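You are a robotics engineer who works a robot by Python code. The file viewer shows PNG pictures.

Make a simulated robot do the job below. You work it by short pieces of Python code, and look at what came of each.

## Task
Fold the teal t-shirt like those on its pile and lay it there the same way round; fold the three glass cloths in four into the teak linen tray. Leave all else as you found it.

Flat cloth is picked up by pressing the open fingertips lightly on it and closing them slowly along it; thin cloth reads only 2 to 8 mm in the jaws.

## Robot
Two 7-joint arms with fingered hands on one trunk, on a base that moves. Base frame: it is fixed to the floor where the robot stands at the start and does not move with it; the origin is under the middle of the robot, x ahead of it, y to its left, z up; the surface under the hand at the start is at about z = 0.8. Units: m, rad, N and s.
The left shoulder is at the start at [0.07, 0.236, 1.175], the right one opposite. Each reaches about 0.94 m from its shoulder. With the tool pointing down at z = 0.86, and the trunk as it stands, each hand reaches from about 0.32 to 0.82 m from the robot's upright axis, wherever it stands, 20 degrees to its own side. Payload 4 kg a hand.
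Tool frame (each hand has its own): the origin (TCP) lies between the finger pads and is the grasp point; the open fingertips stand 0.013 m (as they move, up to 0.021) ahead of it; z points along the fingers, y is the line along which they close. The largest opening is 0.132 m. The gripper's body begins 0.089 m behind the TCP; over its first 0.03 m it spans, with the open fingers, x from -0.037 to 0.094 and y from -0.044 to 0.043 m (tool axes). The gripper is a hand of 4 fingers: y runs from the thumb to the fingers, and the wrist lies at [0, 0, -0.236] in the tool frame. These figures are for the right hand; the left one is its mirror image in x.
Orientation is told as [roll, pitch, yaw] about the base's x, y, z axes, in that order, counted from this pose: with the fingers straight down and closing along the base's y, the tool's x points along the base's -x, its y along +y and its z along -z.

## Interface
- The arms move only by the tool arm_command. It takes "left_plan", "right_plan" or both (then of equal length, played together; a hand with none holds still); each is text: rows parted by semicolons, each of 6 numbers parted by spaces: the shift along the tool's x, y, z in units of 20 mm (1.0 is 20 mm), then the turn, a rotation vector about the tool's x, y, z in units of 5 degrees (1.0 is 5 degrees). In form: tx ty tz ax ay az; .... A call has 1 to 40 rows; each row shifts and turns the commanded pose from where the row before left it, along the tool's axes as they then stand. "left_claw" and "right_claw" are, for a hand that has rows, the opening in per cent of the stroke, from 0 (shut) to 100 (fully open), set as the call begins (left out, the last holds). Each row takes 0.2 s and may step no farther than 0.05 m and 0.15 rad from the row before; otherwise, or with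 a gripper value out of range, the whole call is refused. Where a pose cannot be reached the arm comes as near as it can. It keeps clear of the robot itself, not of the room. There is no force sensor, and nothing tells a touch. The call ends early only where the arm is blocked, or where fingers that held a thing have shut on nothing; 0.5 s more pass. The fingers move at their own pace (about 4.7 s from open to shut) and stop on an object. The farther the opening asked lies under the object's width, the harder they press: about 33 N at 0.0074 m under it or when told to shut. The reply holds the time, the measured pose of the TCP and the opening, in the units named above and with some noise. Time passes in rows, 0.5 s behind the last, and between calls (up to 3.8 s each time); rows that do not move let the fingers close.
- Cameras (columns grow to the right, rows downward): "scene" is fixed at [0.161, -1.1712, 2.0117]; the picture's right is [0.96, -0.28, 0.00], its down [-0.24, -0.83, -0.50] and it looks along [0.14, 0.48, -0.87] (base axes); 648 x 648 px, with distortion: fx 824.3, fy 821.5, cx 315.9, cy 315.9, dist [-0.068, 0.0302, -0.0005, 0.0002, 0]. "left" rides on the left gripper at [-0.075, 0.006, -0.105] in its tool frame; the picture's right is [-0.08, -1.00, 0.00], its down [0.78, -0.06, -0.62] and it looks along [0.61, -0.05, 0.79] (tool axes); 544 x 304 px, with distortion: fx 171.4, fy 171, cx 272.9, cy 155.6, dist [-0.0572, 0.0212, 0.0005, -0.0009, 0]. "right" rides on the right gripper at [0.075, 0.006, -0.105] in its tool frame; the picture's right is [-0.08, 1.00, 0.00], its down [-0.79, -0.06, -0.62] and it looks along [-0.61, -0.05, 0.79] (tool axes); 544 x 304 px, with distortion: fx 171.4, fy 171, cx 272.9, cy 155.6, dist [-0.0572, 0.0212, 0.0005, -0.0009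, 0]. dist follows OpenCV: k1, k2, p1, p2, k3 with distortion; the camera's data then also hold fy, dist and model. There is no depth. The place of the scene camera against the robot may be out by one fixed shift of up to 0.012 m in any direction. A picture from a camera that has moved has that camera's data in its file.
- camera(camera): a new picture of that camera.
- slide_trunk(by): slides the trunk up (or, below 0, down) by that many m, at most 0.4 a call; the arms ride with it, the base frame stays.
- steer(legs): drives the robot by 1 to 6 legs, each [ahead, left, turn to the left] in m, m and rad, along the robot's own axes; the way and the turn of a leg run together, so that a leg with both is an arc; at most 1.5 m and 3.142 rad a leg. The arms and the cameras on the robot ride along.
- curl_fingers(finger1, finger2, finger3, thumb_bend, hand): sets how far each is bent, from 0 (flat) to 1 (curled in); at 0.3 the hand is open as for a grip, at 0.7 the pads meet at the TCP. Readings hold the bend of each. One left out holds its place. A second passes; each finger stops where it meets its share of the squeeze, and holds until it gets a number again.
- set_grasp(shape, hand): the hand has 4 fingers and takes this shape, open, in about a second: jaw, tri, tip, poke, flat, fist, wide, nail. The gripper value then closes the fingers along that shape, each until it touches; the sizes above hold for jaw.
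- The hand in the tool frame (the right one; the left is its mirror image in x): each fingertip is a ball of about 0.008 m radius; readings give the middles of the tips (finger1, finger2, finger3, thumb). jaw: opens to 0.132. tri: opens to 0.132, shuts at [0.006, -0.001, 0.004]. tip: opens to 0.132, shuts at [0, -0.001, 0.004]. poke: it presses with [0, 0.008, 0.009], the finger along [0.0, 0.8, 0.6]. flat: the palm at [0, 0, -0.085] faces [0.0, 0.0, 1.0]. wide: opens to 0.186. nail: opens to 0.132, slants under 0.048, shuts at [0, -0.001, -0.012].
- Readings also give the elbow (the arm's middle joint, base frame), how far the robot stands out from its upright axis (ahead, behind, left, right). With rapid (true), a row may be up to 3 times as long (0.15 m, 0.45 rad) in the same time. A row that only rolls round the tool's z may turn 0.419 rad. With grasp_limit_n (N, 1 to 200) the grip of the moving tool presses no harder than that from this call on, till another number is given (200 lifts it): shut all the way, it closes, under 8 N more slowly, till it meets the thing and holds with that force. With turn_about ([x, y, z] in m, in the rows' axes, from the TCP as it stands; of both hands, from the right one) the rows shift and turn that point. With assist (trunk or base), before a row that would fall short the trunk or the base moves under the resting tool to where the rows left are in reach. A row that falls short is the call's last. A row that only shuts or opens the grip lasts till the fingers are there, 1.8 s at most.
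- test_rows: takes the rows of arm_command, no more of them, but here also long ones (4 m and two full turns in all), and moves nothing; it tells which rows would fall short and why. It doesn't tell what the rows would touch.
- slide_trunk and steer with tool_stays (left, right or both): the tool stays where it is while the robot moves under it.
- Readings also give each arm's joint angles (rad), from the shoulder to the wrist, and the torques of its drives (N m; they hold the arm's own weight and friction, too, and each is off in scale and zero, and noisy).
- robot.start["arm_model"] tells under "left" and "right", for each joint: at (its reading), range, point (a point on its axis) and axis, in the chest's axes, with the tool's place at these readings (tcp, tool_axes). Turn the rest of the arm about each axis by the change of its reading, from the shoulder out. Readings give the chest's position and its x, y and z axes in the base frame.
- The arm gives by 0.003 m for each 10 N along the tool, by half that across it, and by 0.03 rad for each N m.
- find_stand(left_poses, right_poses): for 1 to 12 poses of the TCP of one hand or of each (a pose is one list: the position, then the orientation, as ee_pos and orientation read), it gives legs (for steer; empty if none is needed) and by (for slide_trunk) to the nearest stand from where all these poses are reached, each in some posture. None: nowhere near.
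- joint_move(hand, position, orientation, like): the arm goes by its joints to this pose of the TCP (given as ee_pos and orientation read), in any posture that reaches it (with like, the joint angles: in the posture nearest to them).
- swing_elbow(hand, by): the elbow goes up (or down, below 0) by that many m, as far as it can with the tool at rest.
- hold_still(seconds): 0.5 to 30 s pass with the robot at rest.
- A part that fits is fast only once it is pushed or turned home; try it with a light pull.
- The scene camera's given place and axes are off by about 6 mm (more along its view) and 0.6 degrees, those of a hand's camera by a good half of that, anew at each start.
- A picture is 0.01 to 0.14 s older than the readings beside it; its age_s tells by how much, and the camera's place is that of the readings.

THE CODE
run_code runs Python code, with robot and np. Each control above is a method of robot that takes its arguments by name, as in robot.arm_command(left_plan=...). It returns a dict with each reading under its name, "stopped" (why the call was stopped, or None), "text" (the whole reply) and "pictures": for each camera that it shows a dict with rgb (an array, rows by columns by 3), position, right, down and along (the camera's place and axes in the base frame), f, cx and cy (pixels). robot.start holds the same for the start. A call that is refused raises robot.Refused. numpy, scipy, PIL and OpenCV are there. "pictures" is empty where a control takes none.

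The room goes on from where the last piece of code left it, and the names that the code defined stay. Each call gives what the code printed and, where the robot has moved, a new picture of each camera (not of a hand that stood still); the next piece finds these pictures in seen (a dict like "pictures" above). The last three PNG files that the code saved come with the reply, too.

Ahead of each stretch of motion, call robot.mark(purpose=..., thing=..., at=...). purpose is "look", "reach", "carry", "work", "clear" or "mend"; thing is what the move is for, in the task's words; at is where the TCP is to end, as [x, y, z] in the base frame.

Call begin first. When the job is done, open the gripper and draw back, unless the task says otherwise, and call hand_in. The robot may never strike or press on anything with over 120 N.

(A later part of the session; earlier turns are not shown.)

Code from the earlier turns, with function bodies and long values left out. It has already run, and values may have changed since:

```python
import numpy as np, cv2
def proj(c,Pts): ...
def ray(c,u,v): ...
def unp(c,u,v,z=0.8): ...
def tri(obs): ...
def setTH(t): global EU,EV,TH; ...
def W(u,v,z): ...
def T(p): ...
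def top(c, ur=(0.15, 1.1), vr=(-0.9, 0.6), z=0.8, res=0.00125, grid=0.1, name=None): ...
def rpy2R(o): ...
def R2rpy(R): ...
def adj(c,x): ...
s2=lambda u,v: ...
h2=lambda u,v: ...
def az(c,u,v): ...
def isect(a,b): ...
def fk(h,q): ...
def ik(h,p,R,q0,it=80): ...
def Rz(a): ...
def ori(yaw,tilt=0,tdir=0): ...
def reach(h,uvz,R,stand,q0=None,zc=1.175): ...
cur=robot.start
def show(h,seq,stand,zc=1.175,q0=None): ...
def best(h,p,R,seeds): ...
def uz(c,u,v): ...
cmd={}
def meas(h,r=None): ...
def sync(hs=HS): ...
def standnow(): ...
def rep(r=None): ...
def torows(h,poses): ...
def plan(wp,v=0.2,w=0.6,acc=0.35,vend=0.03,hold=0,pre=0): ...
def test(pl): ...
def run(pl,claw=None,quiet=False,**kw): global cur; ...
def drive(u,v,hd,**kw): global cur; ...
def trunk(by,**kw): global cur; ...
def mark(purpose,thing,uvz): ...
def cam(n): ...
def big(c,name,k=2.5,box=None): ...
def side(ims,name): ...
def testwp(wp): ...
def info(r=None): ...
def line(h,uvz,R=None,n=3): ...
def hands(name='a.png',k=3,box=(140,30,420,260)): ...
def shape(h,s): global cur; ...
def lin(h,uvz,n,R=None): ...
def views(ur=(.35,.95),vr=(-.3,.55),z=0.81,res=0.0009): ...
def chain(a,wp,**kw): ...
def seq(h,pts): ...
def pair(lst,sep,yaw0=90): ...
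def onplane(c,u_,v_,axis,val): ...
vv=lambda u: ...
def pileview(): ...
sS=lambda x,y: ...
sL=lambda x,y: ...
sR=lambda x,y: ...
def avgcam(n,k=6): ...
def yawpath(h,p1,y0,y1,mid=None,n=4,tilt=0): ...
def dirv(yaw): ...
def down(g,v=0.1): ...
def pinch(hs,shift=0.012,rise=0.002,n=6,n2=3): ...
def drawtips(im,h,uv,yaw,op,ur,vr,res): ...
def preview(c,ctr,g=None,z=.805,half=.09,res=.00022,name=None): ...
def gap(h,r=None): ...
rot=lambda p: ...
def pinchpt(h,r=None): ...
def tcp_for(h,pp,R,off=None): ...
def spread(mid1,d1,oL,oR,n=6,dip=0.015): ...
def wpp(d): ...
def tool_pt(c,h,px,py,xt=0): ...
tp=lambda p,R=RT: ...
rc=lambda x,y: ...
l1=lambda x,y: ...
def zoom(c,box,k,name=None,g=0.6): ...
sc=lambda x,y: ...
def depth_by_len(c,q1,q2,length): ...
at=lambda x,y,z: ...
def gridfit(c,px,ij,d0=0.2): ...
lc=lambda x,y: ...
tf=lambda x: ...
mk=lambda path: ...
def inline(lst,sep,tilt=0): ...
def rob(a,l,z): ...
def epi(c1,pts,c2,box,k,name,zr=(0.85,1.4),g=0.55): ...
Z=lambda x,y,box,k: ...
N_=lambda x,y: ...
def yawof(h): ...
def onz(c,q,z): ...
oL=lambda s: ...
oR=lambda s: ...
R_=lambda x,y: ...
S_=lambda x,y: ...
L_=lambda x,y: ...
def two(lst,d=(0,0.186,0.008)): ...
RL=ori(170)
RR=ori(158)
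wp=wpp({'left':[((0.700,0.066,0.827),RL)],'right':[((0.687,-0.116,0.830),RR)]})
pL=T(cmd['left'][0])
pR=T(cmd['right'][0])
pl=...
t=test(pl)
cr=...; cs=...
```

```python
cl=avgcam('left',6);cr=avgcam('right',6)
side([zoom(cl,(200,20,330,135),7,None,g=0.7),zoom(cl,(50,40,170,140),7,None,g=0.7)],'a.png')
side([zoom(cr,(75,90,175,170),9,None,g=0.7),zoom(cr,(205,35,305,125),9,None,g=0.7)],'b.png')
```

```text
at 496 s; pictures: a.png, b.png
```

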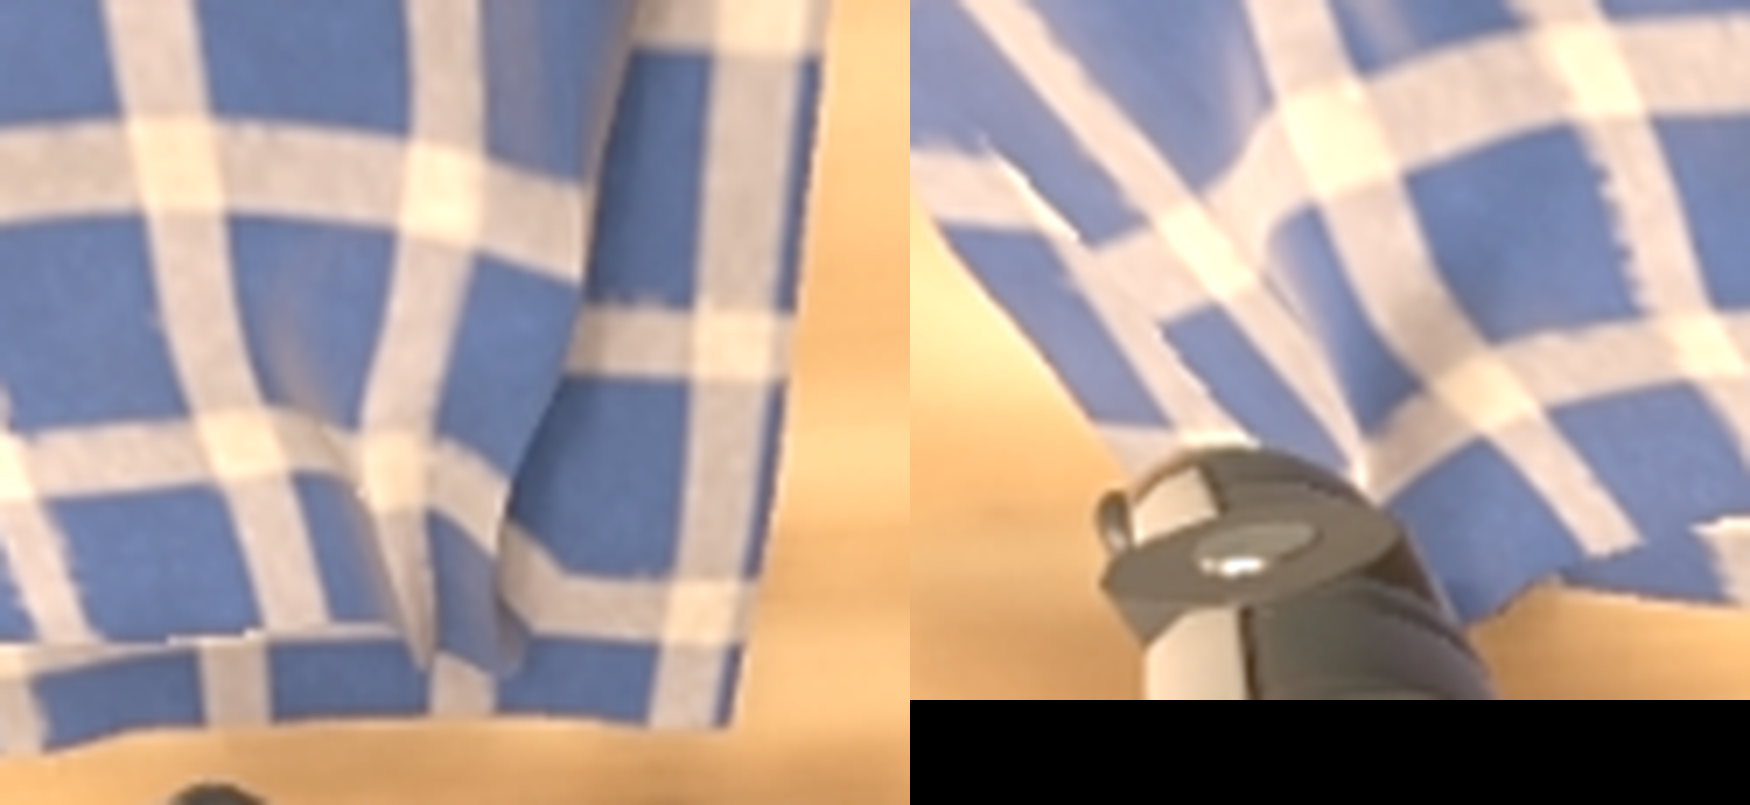

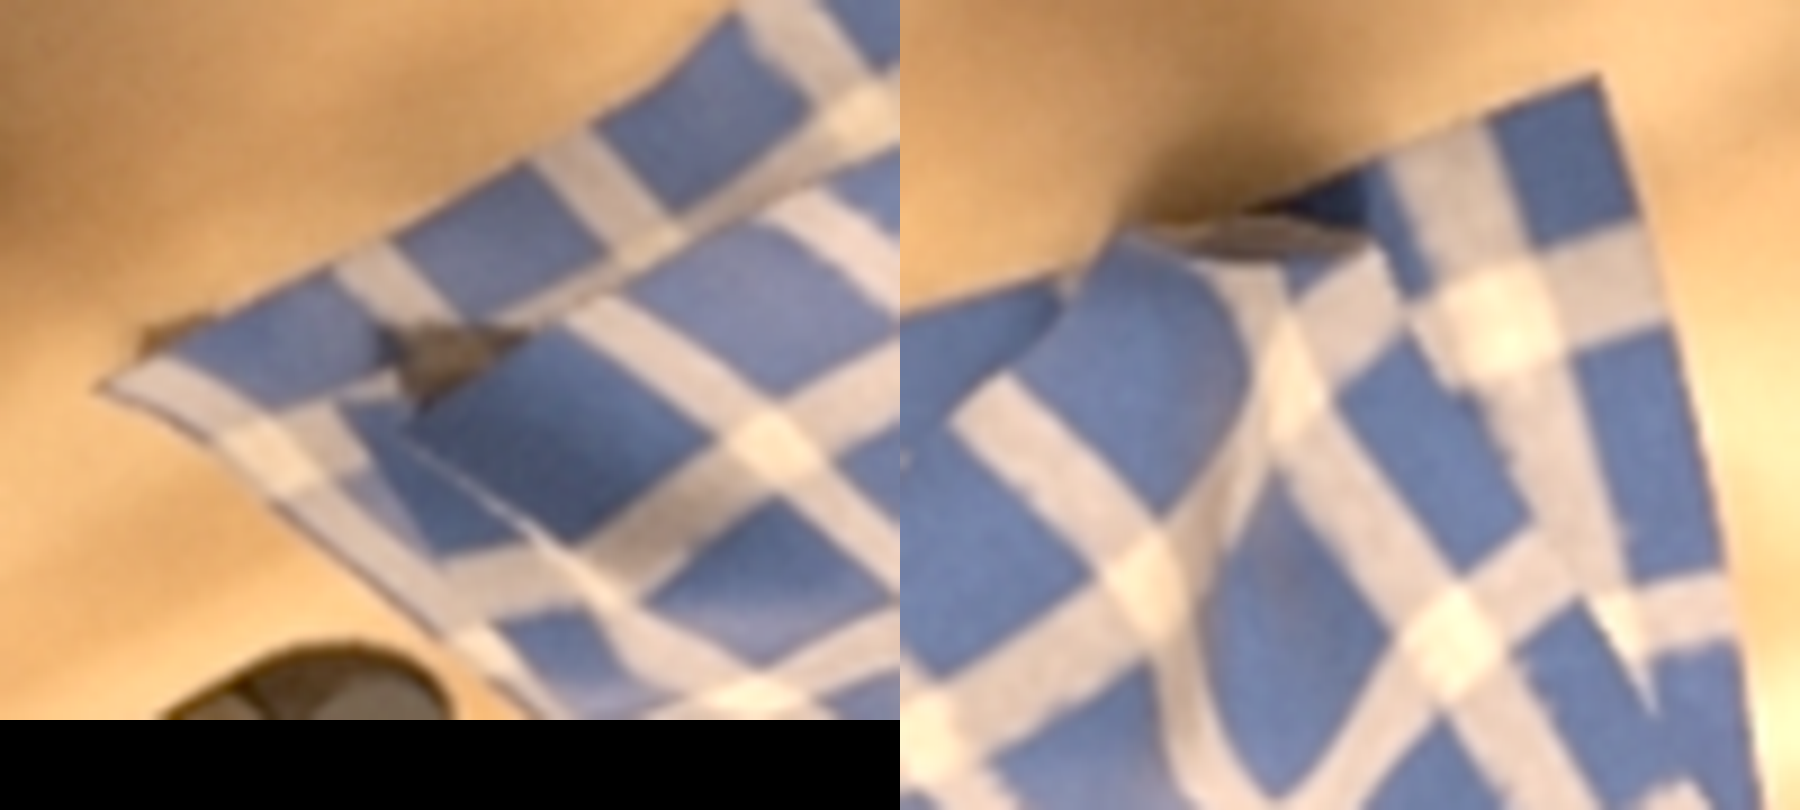

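```python
gL=(0.7195,-0.029);gR=(0.545,0.0);az=-4
mark('reach','blue glass cloth',(gR[0],gR[1],0.817))
wp={'left':[((0.708,0.07,0.92),ori(130)),((0.715,0.045,0.915),ori(85)),((0.719,0.005,0.89),ori(38,1,128)),((gL[0],gL[1],0.852),ori(az,2,az+90))],
    'right':[((0.60,-0.115,0.925),ori(120)),((0.55,-0.08,0.92),ori(80)),((0.538,-0.035,0.895),ori(36,1,126)),((gR[0],gR[1],0.856),ori(az,2,az+90))]}
pl=plan(wp,v=0.15,w=0.7,acc=0.3)
t=test(chain(pl,{'left':[((*gL,0.813),ori(az,2,az+90))],'right':[((*gR,0.816),ori(az,2,az+90))]},v=0.08));print(t['text'][:400])
```

```text
29 rows: every row is in reach
left fingertips at the last pose, as now bent (base frame): [[0.741, -0.134, 0.826], [0.696, -0.192, 0.809], [0.698, -0.116, 0.828], [0.676, -0.249, 0.809]]
right fingertips at the last pose, as now bent (base frame): [[0.537, -0.041, 0.832], [0.535, -0.117, 0.812], [0.581, -0.055, 0.832], [0.515, -0.174, 0.812]]
every row is in reach
left fingertips at the last pose, as now bent (base frame): [[0.741, -0.134, 0.826], [0.696, -0.192, 0.809], [0.698, -0.116, 0.828], [0.676, -0.249, 0.809]]
right fingertips at the last pose, as now bent (base frame): [[0.537, -0.041, 0.832], [0.535, -0.117, 0.812], [0.581, -0.055, 0.832], [0.515, -0.174, 0.812]]
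at 496 s; pictures: scene
```

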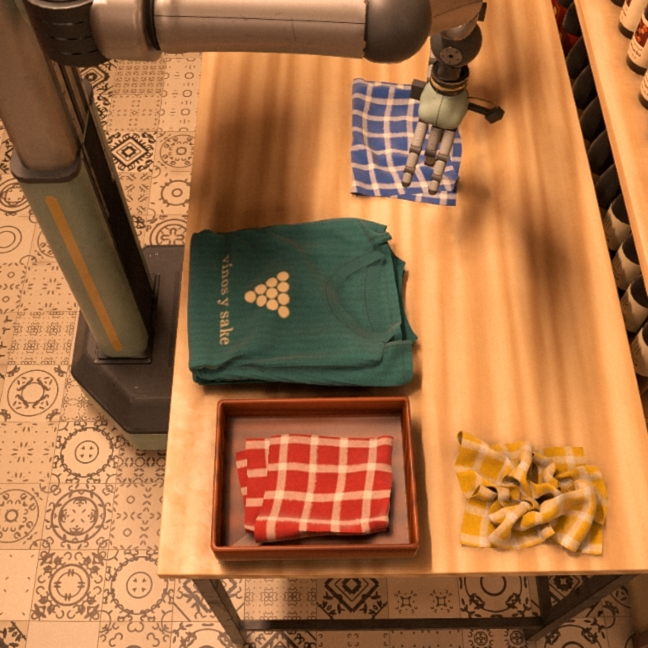

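```python
r=run(pl,claw={'left':0.046,'right':0.046})
cl=avgcam('left',4);cr=avgcam('right',4);cs=avgcam('scene',3)
side([preview(cl,(0.70,-0.03),(gL,az,0.046),z=0.807,half=0.08,res=0.0002),preview(cr,(0.56,0.0),(gR,az,0.046),z=0.815,half=0.08,res=0.0002)],'a.png')
side([big(cl,None,1.7),big(cr,None,1.7)],'b.png')
zoom(cs,(310,50,510,230),6,'c.png',g=0.7)
```

```text
t 501.4 stopped None stand [ 0.113 -0.091  0.74 ] chest z 1.3803
  left [ 0.7197 -0.0311  0.8514] err mm [ 0.2 -2.1 -0.6] deg 0.0 w 0.046 q [ 1.43 -0.03 -2.22  0.9  -0.98  0.24 -2.16]
  right [ 0.5446 -0.      0.8561] err mm [-0.4 -0.   0.1] deg 0.4 w 0.0455 q [ 1.23 -0.05 -1.81  1.34 -1.24 -0.29  1.45]
at 501 s; pictures: scene, right, left, a.png, b.png, c.png
```

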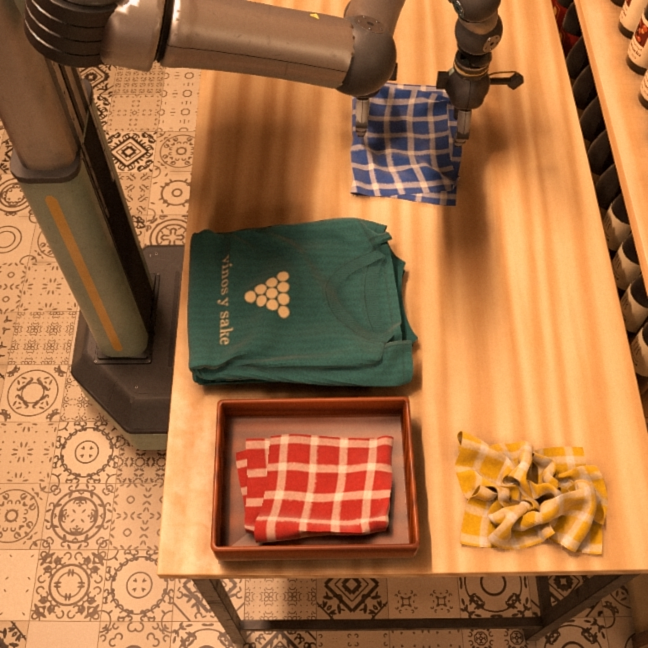

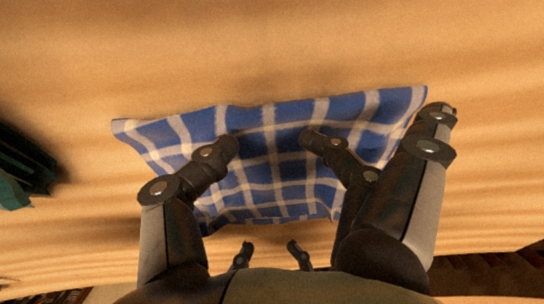

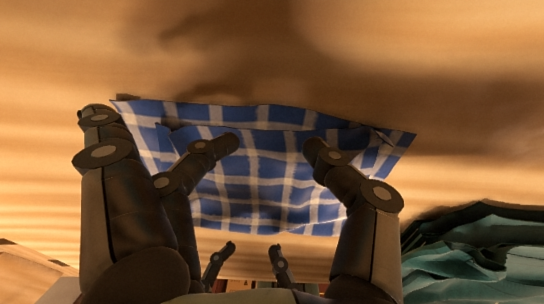

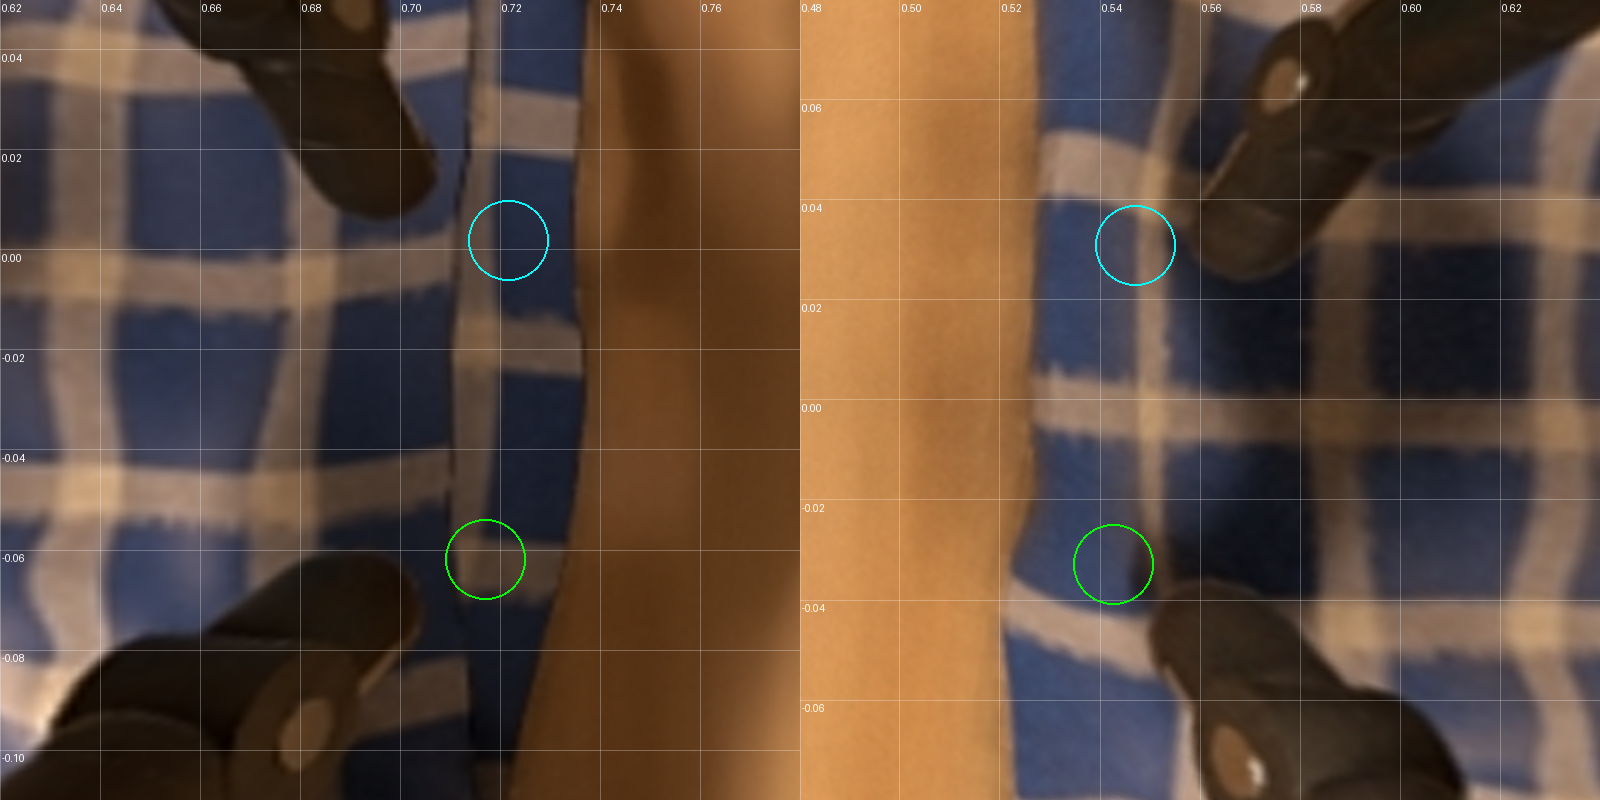

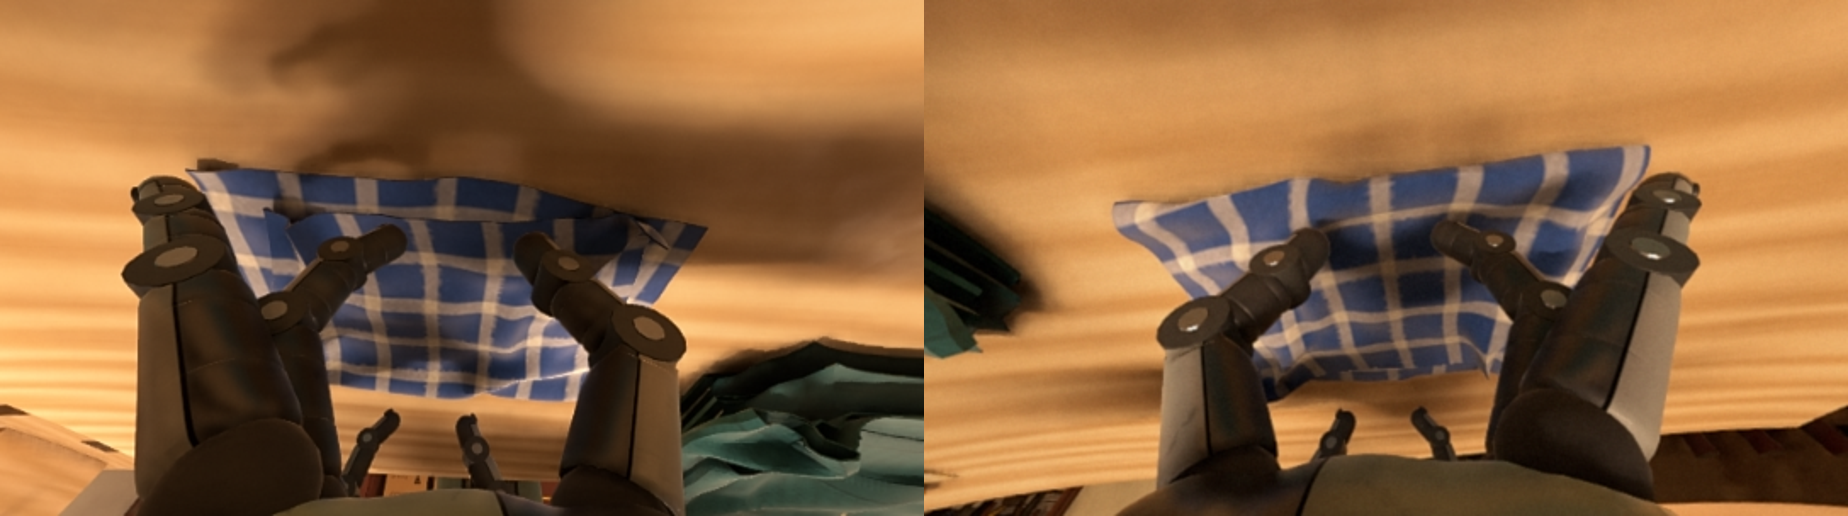

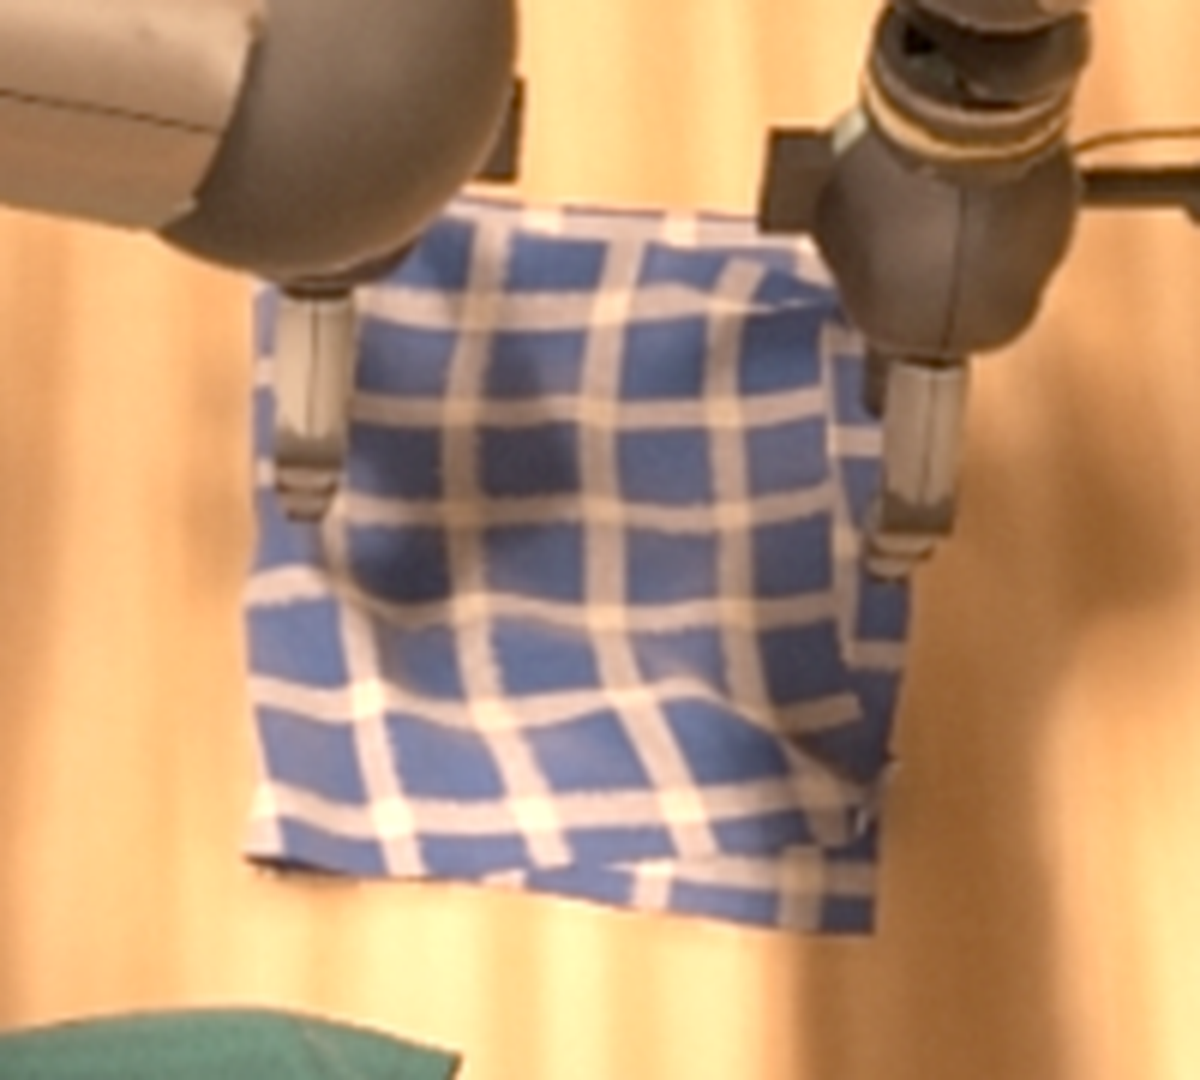

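```python
gL=(0.7235,-0.020);gR=(0.541,-0.005);Ra=ori(az,1.5,az+90)
r=down({'left':(*gL,0.8138,Ra),'right':(*gR,0.8165,Ra)},v=0.07)
mark('work','blue glass cloth',(gR[0],gR[1],0.817))
r=run({'left':seq('left',[((*gL,0.8132),3)]),'right':seq('right',[((*gR,0.816),3)])},claw={'left':0.018,'right':0.018},grasp_limit_n=15)
print(cur['left_fingertips'],cur['right_fingertips'])
cl=avgcam('left',3);cr=avgcam('right',3);cs=avgcam('scene',3)
side([zoom(cl,(130,70,420,260),3.2,None,g=0.6),zoom(cr,(130,70,420,260),3.2,None,g=0.6)],'b.png')
zoom(cs,(310,50,510,230),6,'c.png',g=0.7)
```

```text
t 502.6 stopped None stand [ 0.113 -0.091  0.74 ] chest z 1.3821
  left [ 0.7243 -0.0222  0.8148] err mm [ 0.8 -2.2  1. ] deg 0.2 w 0.046 q [ 1.32 -0.06 -2.22  0.72 -0.96  0.25 -2.27]
  right [ 0.5416 -0.0055  0.8193] err mm [ 0.6 -0.5  2.8] deg 0.4 w 0.0457 q [ 1.17 -0.06 -1.86  1.26 -1.17 -0.31  1.39]
t 504.3 stopped None stand [ 0.113 -0.091  0.74 ] chest z 1.3819
  left [ 0.7239 -0.0225  0.8142] err mm [ 0.4 -2.5  1. ] deg 0.0 w 0.0135 q [ 1.32 -0.06 -2.22  0.73 -0.96  0.25 -2.27]
  right [ 0.5412 -0.0055  0.8181] err mm [ 0.2 -0.5  2.1] deg 0.4 w 0.0127 q [ 1.16 -0.06 -1.86  1.26 -1.17 -0.31  1.39]
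[[-0.023, 0.0852, 0.0009], [0.0005, 0.0061, 0.0024], [0.0232, 0.0862, 0.0002], [0.0, -0.013, 0.0024]] [[0.0229, 0.0858, -0.0002], [-0.0004, 0.0074, 0.0024], [-0.0227, 0.0838, 0.0011], [-0.0002, -0.0142, 0.002]]
at 505 s; pictures: scene, right, left, b.png, c.png
```

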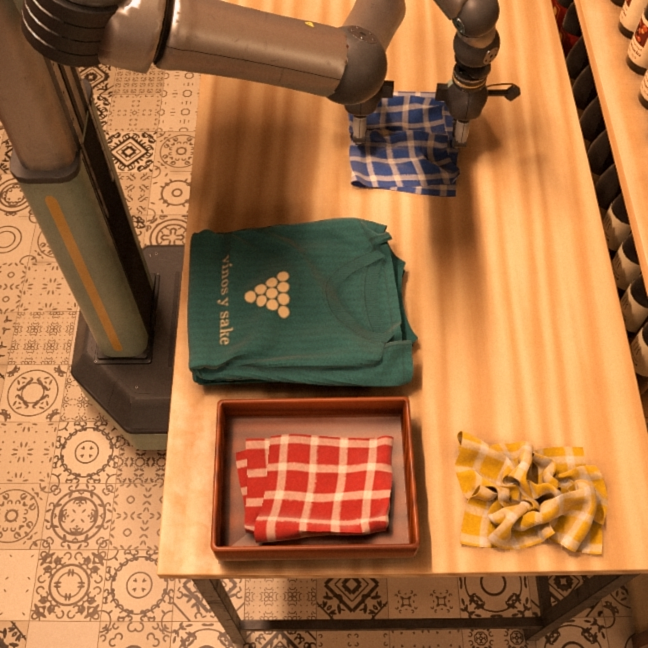

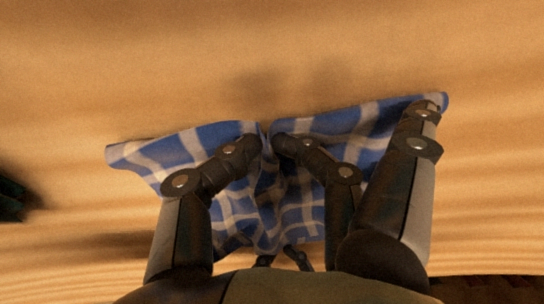

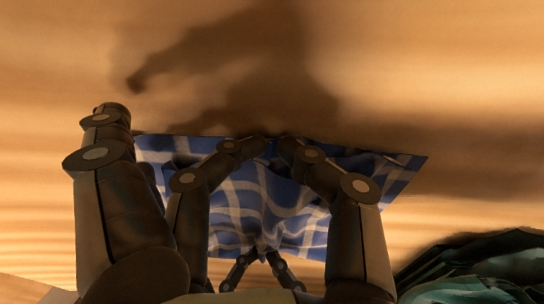

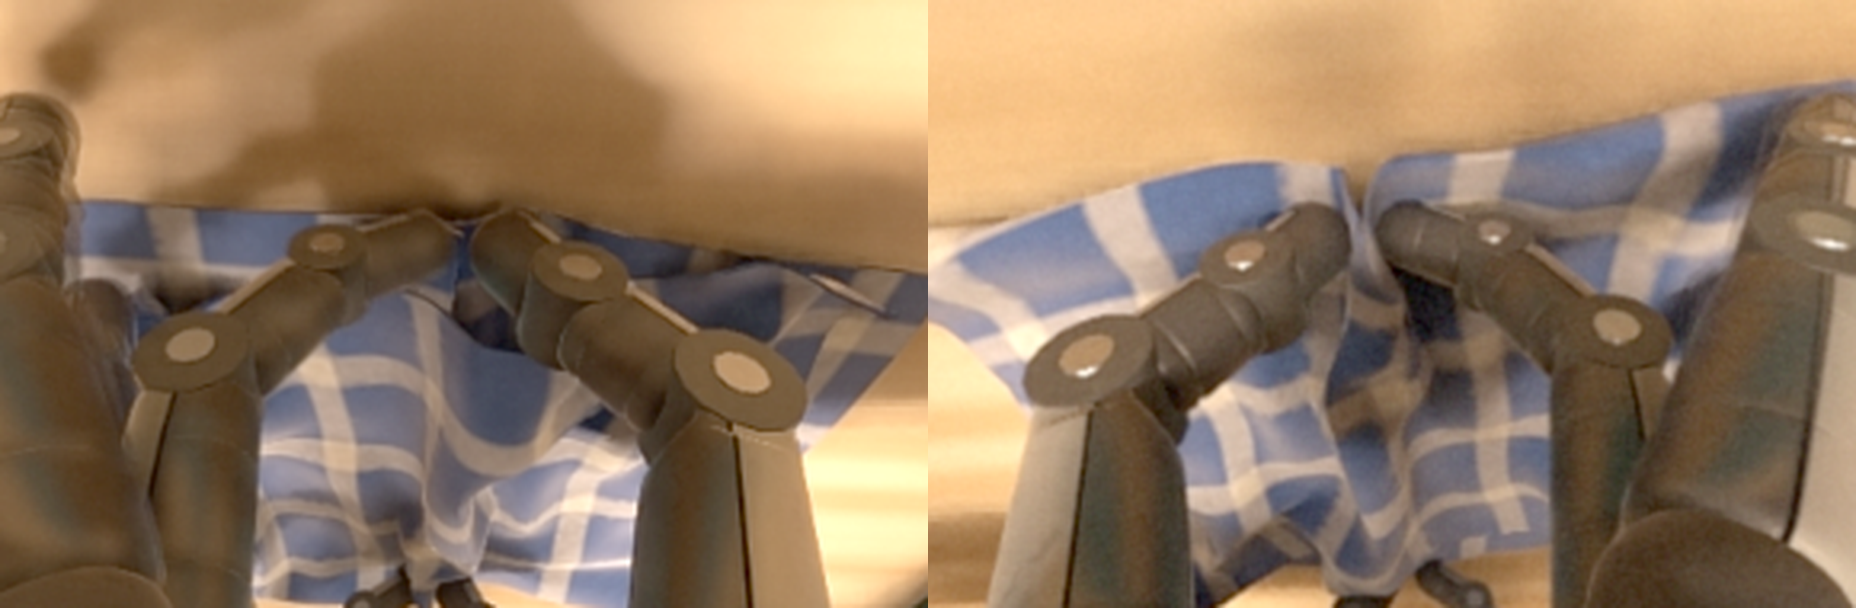

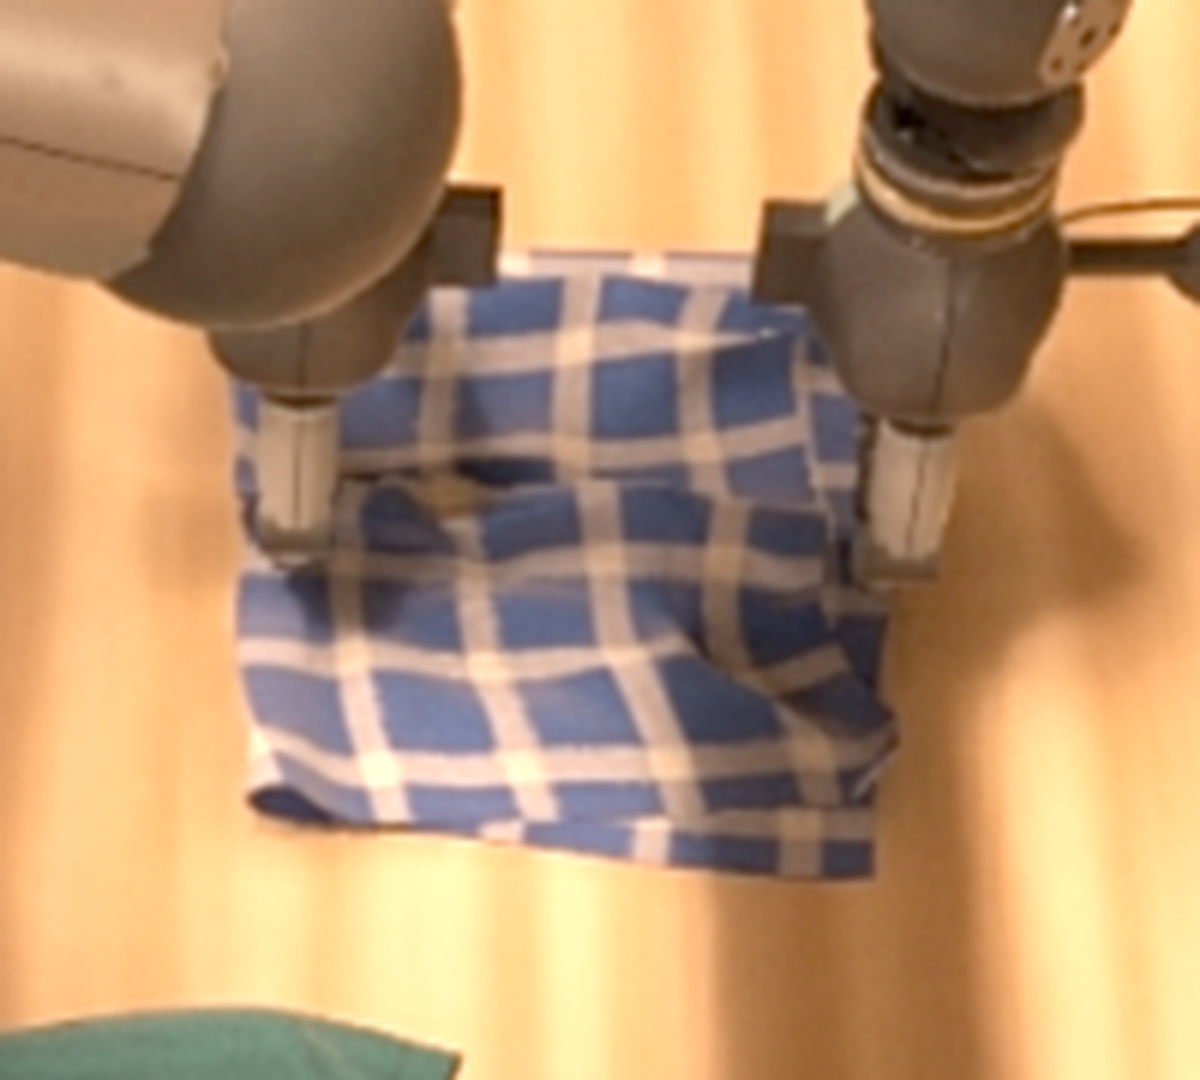

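```python
zoom(cl,(225,115,325,185),12,'a.png',g=0.45)
r=run({'left':seq('left',[((*gL,0.8134),2)]),'right':seq('right',[((*gR,0.8165),2)])},claw={'left':0.0,'right':0.0},grasp_limit_n=15)
print(cur['left_fingertips'],cur['right_fingertips'])
ft=np.array(cur['left_fingertips'])
if ft[1,1]-ft[3,1]>0.015:
    mark('carry','blue glass cloth',(gR[0],gR[1],0.85))
    pl=plan({'left':[((gL[0]-0.002,gL[1],0.848),Ra)],'right':[((gR[0]+0.002,gR[1],0.851),Ra)]},v=0.06)
    r=run(pl);print(cur['left_fingertips'],cur['right_fingertips'])
cl=avgcam('left',3);cr=avgcam('right',3);cs=avgcam('scene',3)
side([zoom(cl,(130,70,420,260),3.2,None,g=0.6),zoom(cr,(130,70,420,260),3.2,None,g=0.6)],'b.png')
zoom(cs,(310,50,510,230),6,'c.png',g=0.7)
```

```text
t 506.4 stopped None stand [ 0.113 -0.091  0.74 ] chest z 1.3818
  left [ 0.7238 -0.022   0.8143] err mm [ 0.3 -2.   0.9] deg 0.0 w 0.01 q [ 1.32 -0.06 -2.22  0.72 -0.96  0.25 -2.27]
  right [ 0.5414 -0.0052  0.8182] err mm [ 0.4 -0.2  1.7] deg 0.4 w 0.009 q [ 1.16 -0.06 -1.86  1.26 -1.17 -0.31  1.38]
[[-0.0229, 0.0892, -0.0018], [0.0005, 0.0061, 0.0024], [0.0232, 0.0862, 0.0002], [-0.0002, -0.0116, 0.0016]] [[0.0235, 0.0883, -0.0012], [-0.0001, 0.0074, 0.0033], [-0.0229, 0.0872, 0.0002], [0.0, -0.0134, 0.0016]]
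t 507.8 stopped None stand [ 0.113 -0.091  0.74 ] chest z 1.3817
  left [ 0.7216 -0.0218  0.848 ] err mm [ 0.1 -1.8  0. ] deg 0.0 w 0.0088 q [ 1.4   0.   -2.17  0.89 -1.01  0.2  -2.22]
  right [ 0.5427 -0.0057  0.851 ] err mm [-0.3 -0.7  0. ] deg 0.4 w 0.0088 q [ 1.21 -0.03 -1.81  1.35 -1.24 -0.3   1.44]
[[-0.0233, 0.0795, 0.0027], [0.0003, 0.0052, 0.0035], [0.0231, 0.0783, 0.0031], [0.0012, -0.0103, 0.0013]] [[0.0231, 0.0772, 0.0041], [-0.0001, 0.0074, 0.0033], [-0.023, 0.0783, 0.0041], [0.0003, -0.0115, 0.0018]]
at 509 s; pictures: scene, right, left, a.png, b.png, c.png
```

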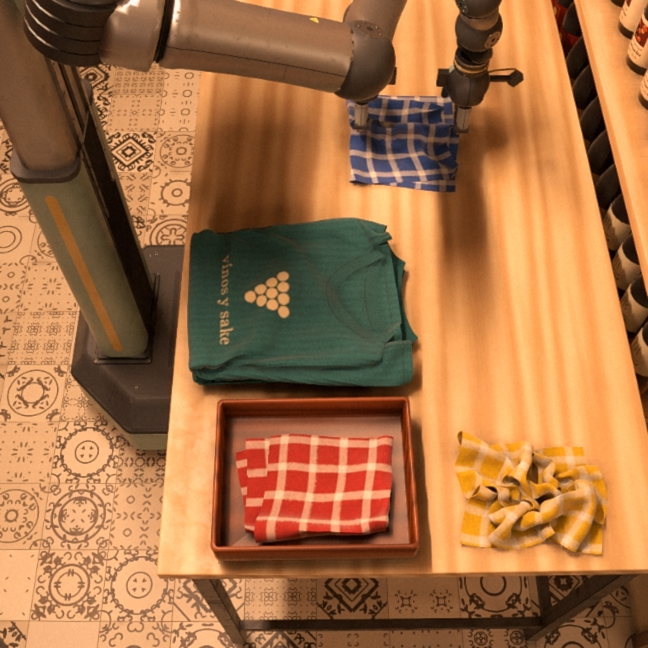

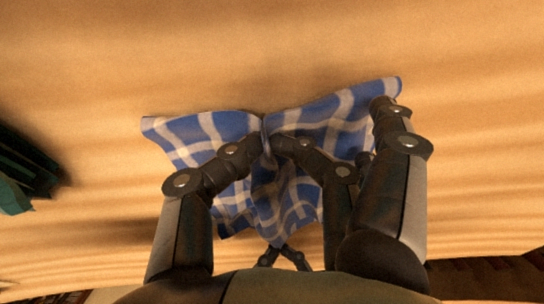

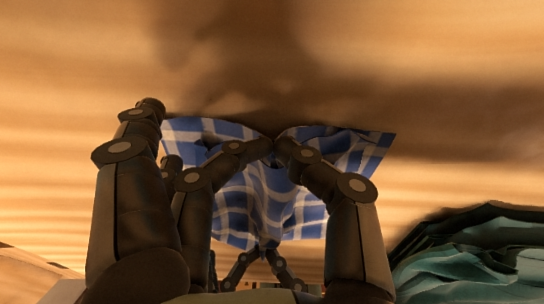

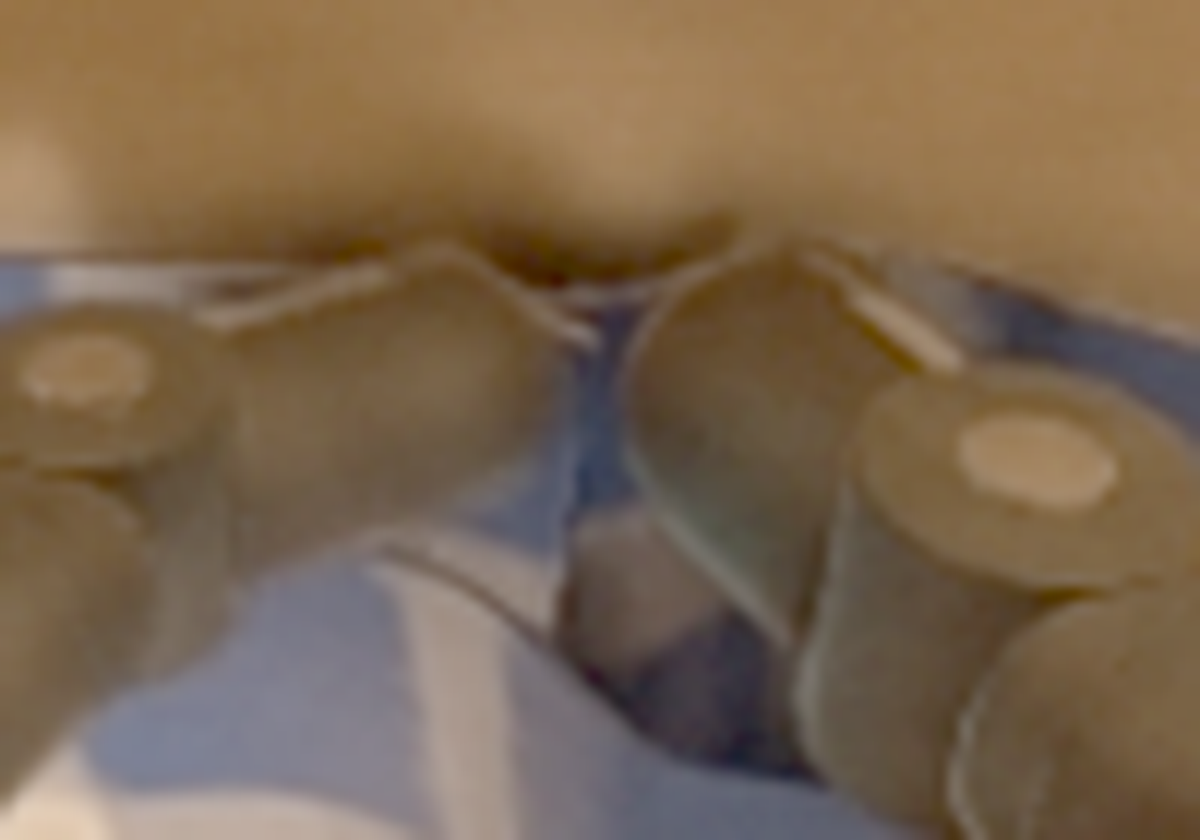

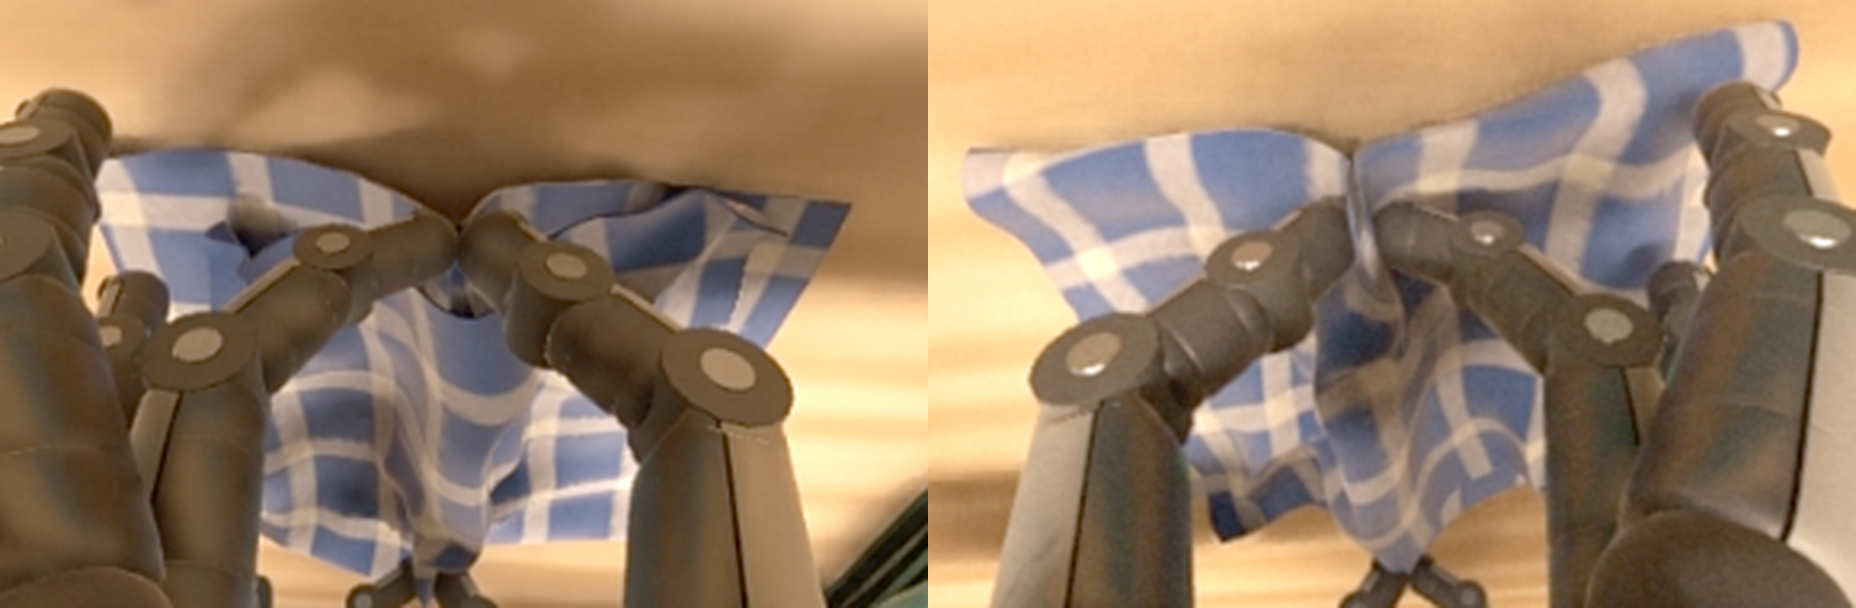

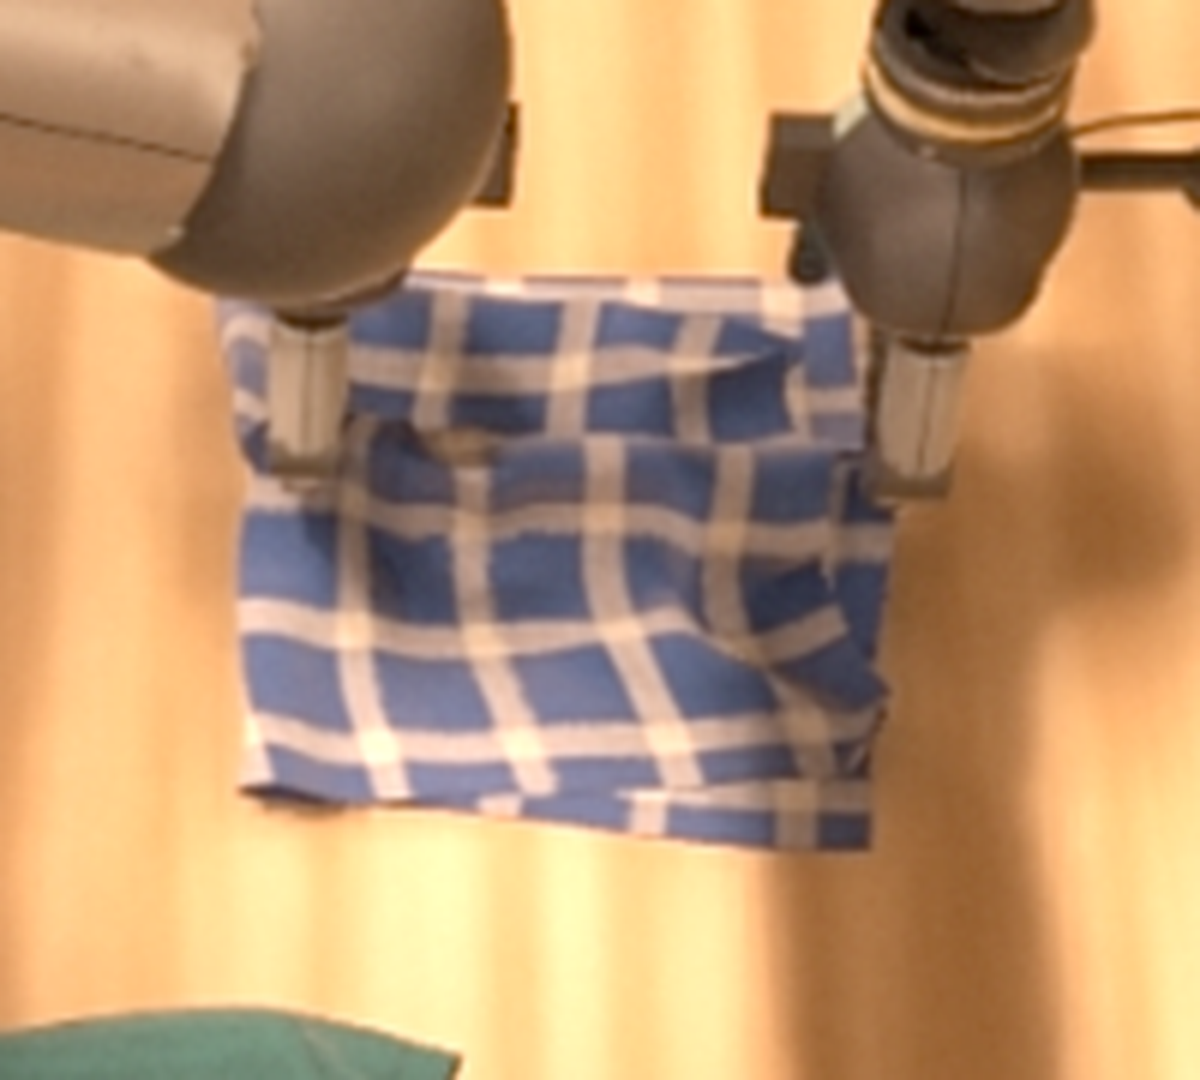

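```python
SEP=0.176
mark('carry','blue glass cloth',(0.52,-0.03,1.0))
wp=inline([(0.628,-0.014,0.91,-3),(0.612,-0.016,1.0,4)],SEP)
pl=plan(wp,v=0.09,acc=0.15)
t=test(pl);print(t['text'][:100])
if 'short' not in t['text']:
    r=run(pl);print(cur['left_fingertips'],cur['right_fingertips'])
cl=avgcam('left',3);cr=avgcam('right',3);cs=avgcam('scene',3)
side([zoom(cl,(170,30,380,260),4,None,g=0.6),zoom(cr,(170,30,380,260),4,None,g=0.6)],'b.png')
zoom(cs,(310,20,510,200),6,'c.png',g=0.7)
```

```text
11 rows: every row is in reach
left fingertips at the last pose, as now bent (base frame): [[0.71, -0.123, 0.995], [0.673, -0.191, 0.996], [0.665, -0.115, 0.995], [0.67, -0.207, 0.997]]
right fingertips at the last pose, as now bent (base frame): [[0.493, -0.08, 0.997], [0.501, -0.154, 0.998], [0.538, -0.089, 0.997], [0.498, -0.172, 0.999]]
every row is in reach
left fingertips at the last pose, as now bent (base frame): [[0.71, -0.123, 0.
t 511.4 stopped None stand [ 0.113 -0.091  0.74 ] chest z 1.3826
  left [ 0.7    -0.0115  0.9992] err mm [ 0.2 -1.6  0.2] deg 0.3 w 0.0085 q [ 1.67  0.24 -1.98  1.36 -1.21  0.17 -1.95]
  right [ 0.5248 -0.0225  1.0005] err mm [ 0.6 -0.3 -0.5] deg 0.3 w 0.0085 q [ 1.68 -0.01 -1.9   1.74 -1.23  0.05  1.69]
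[[-0.0229, 0.0788, 0.0041], [0.0003, 0.0052, 0.0035], [0.0231, 0.0783, 0.0031], [-0.0003, -0.0099, 0.0024]] [[0.0231, 0.0772, 0.0041], [-0.0001, 0.0074, 0.0033], [-0.023, 0.0783, 0.0041], [0.0003, -0.0115, 0.0018]]
at 512 s; pictures: scene, right, left, b.png, c.png
```

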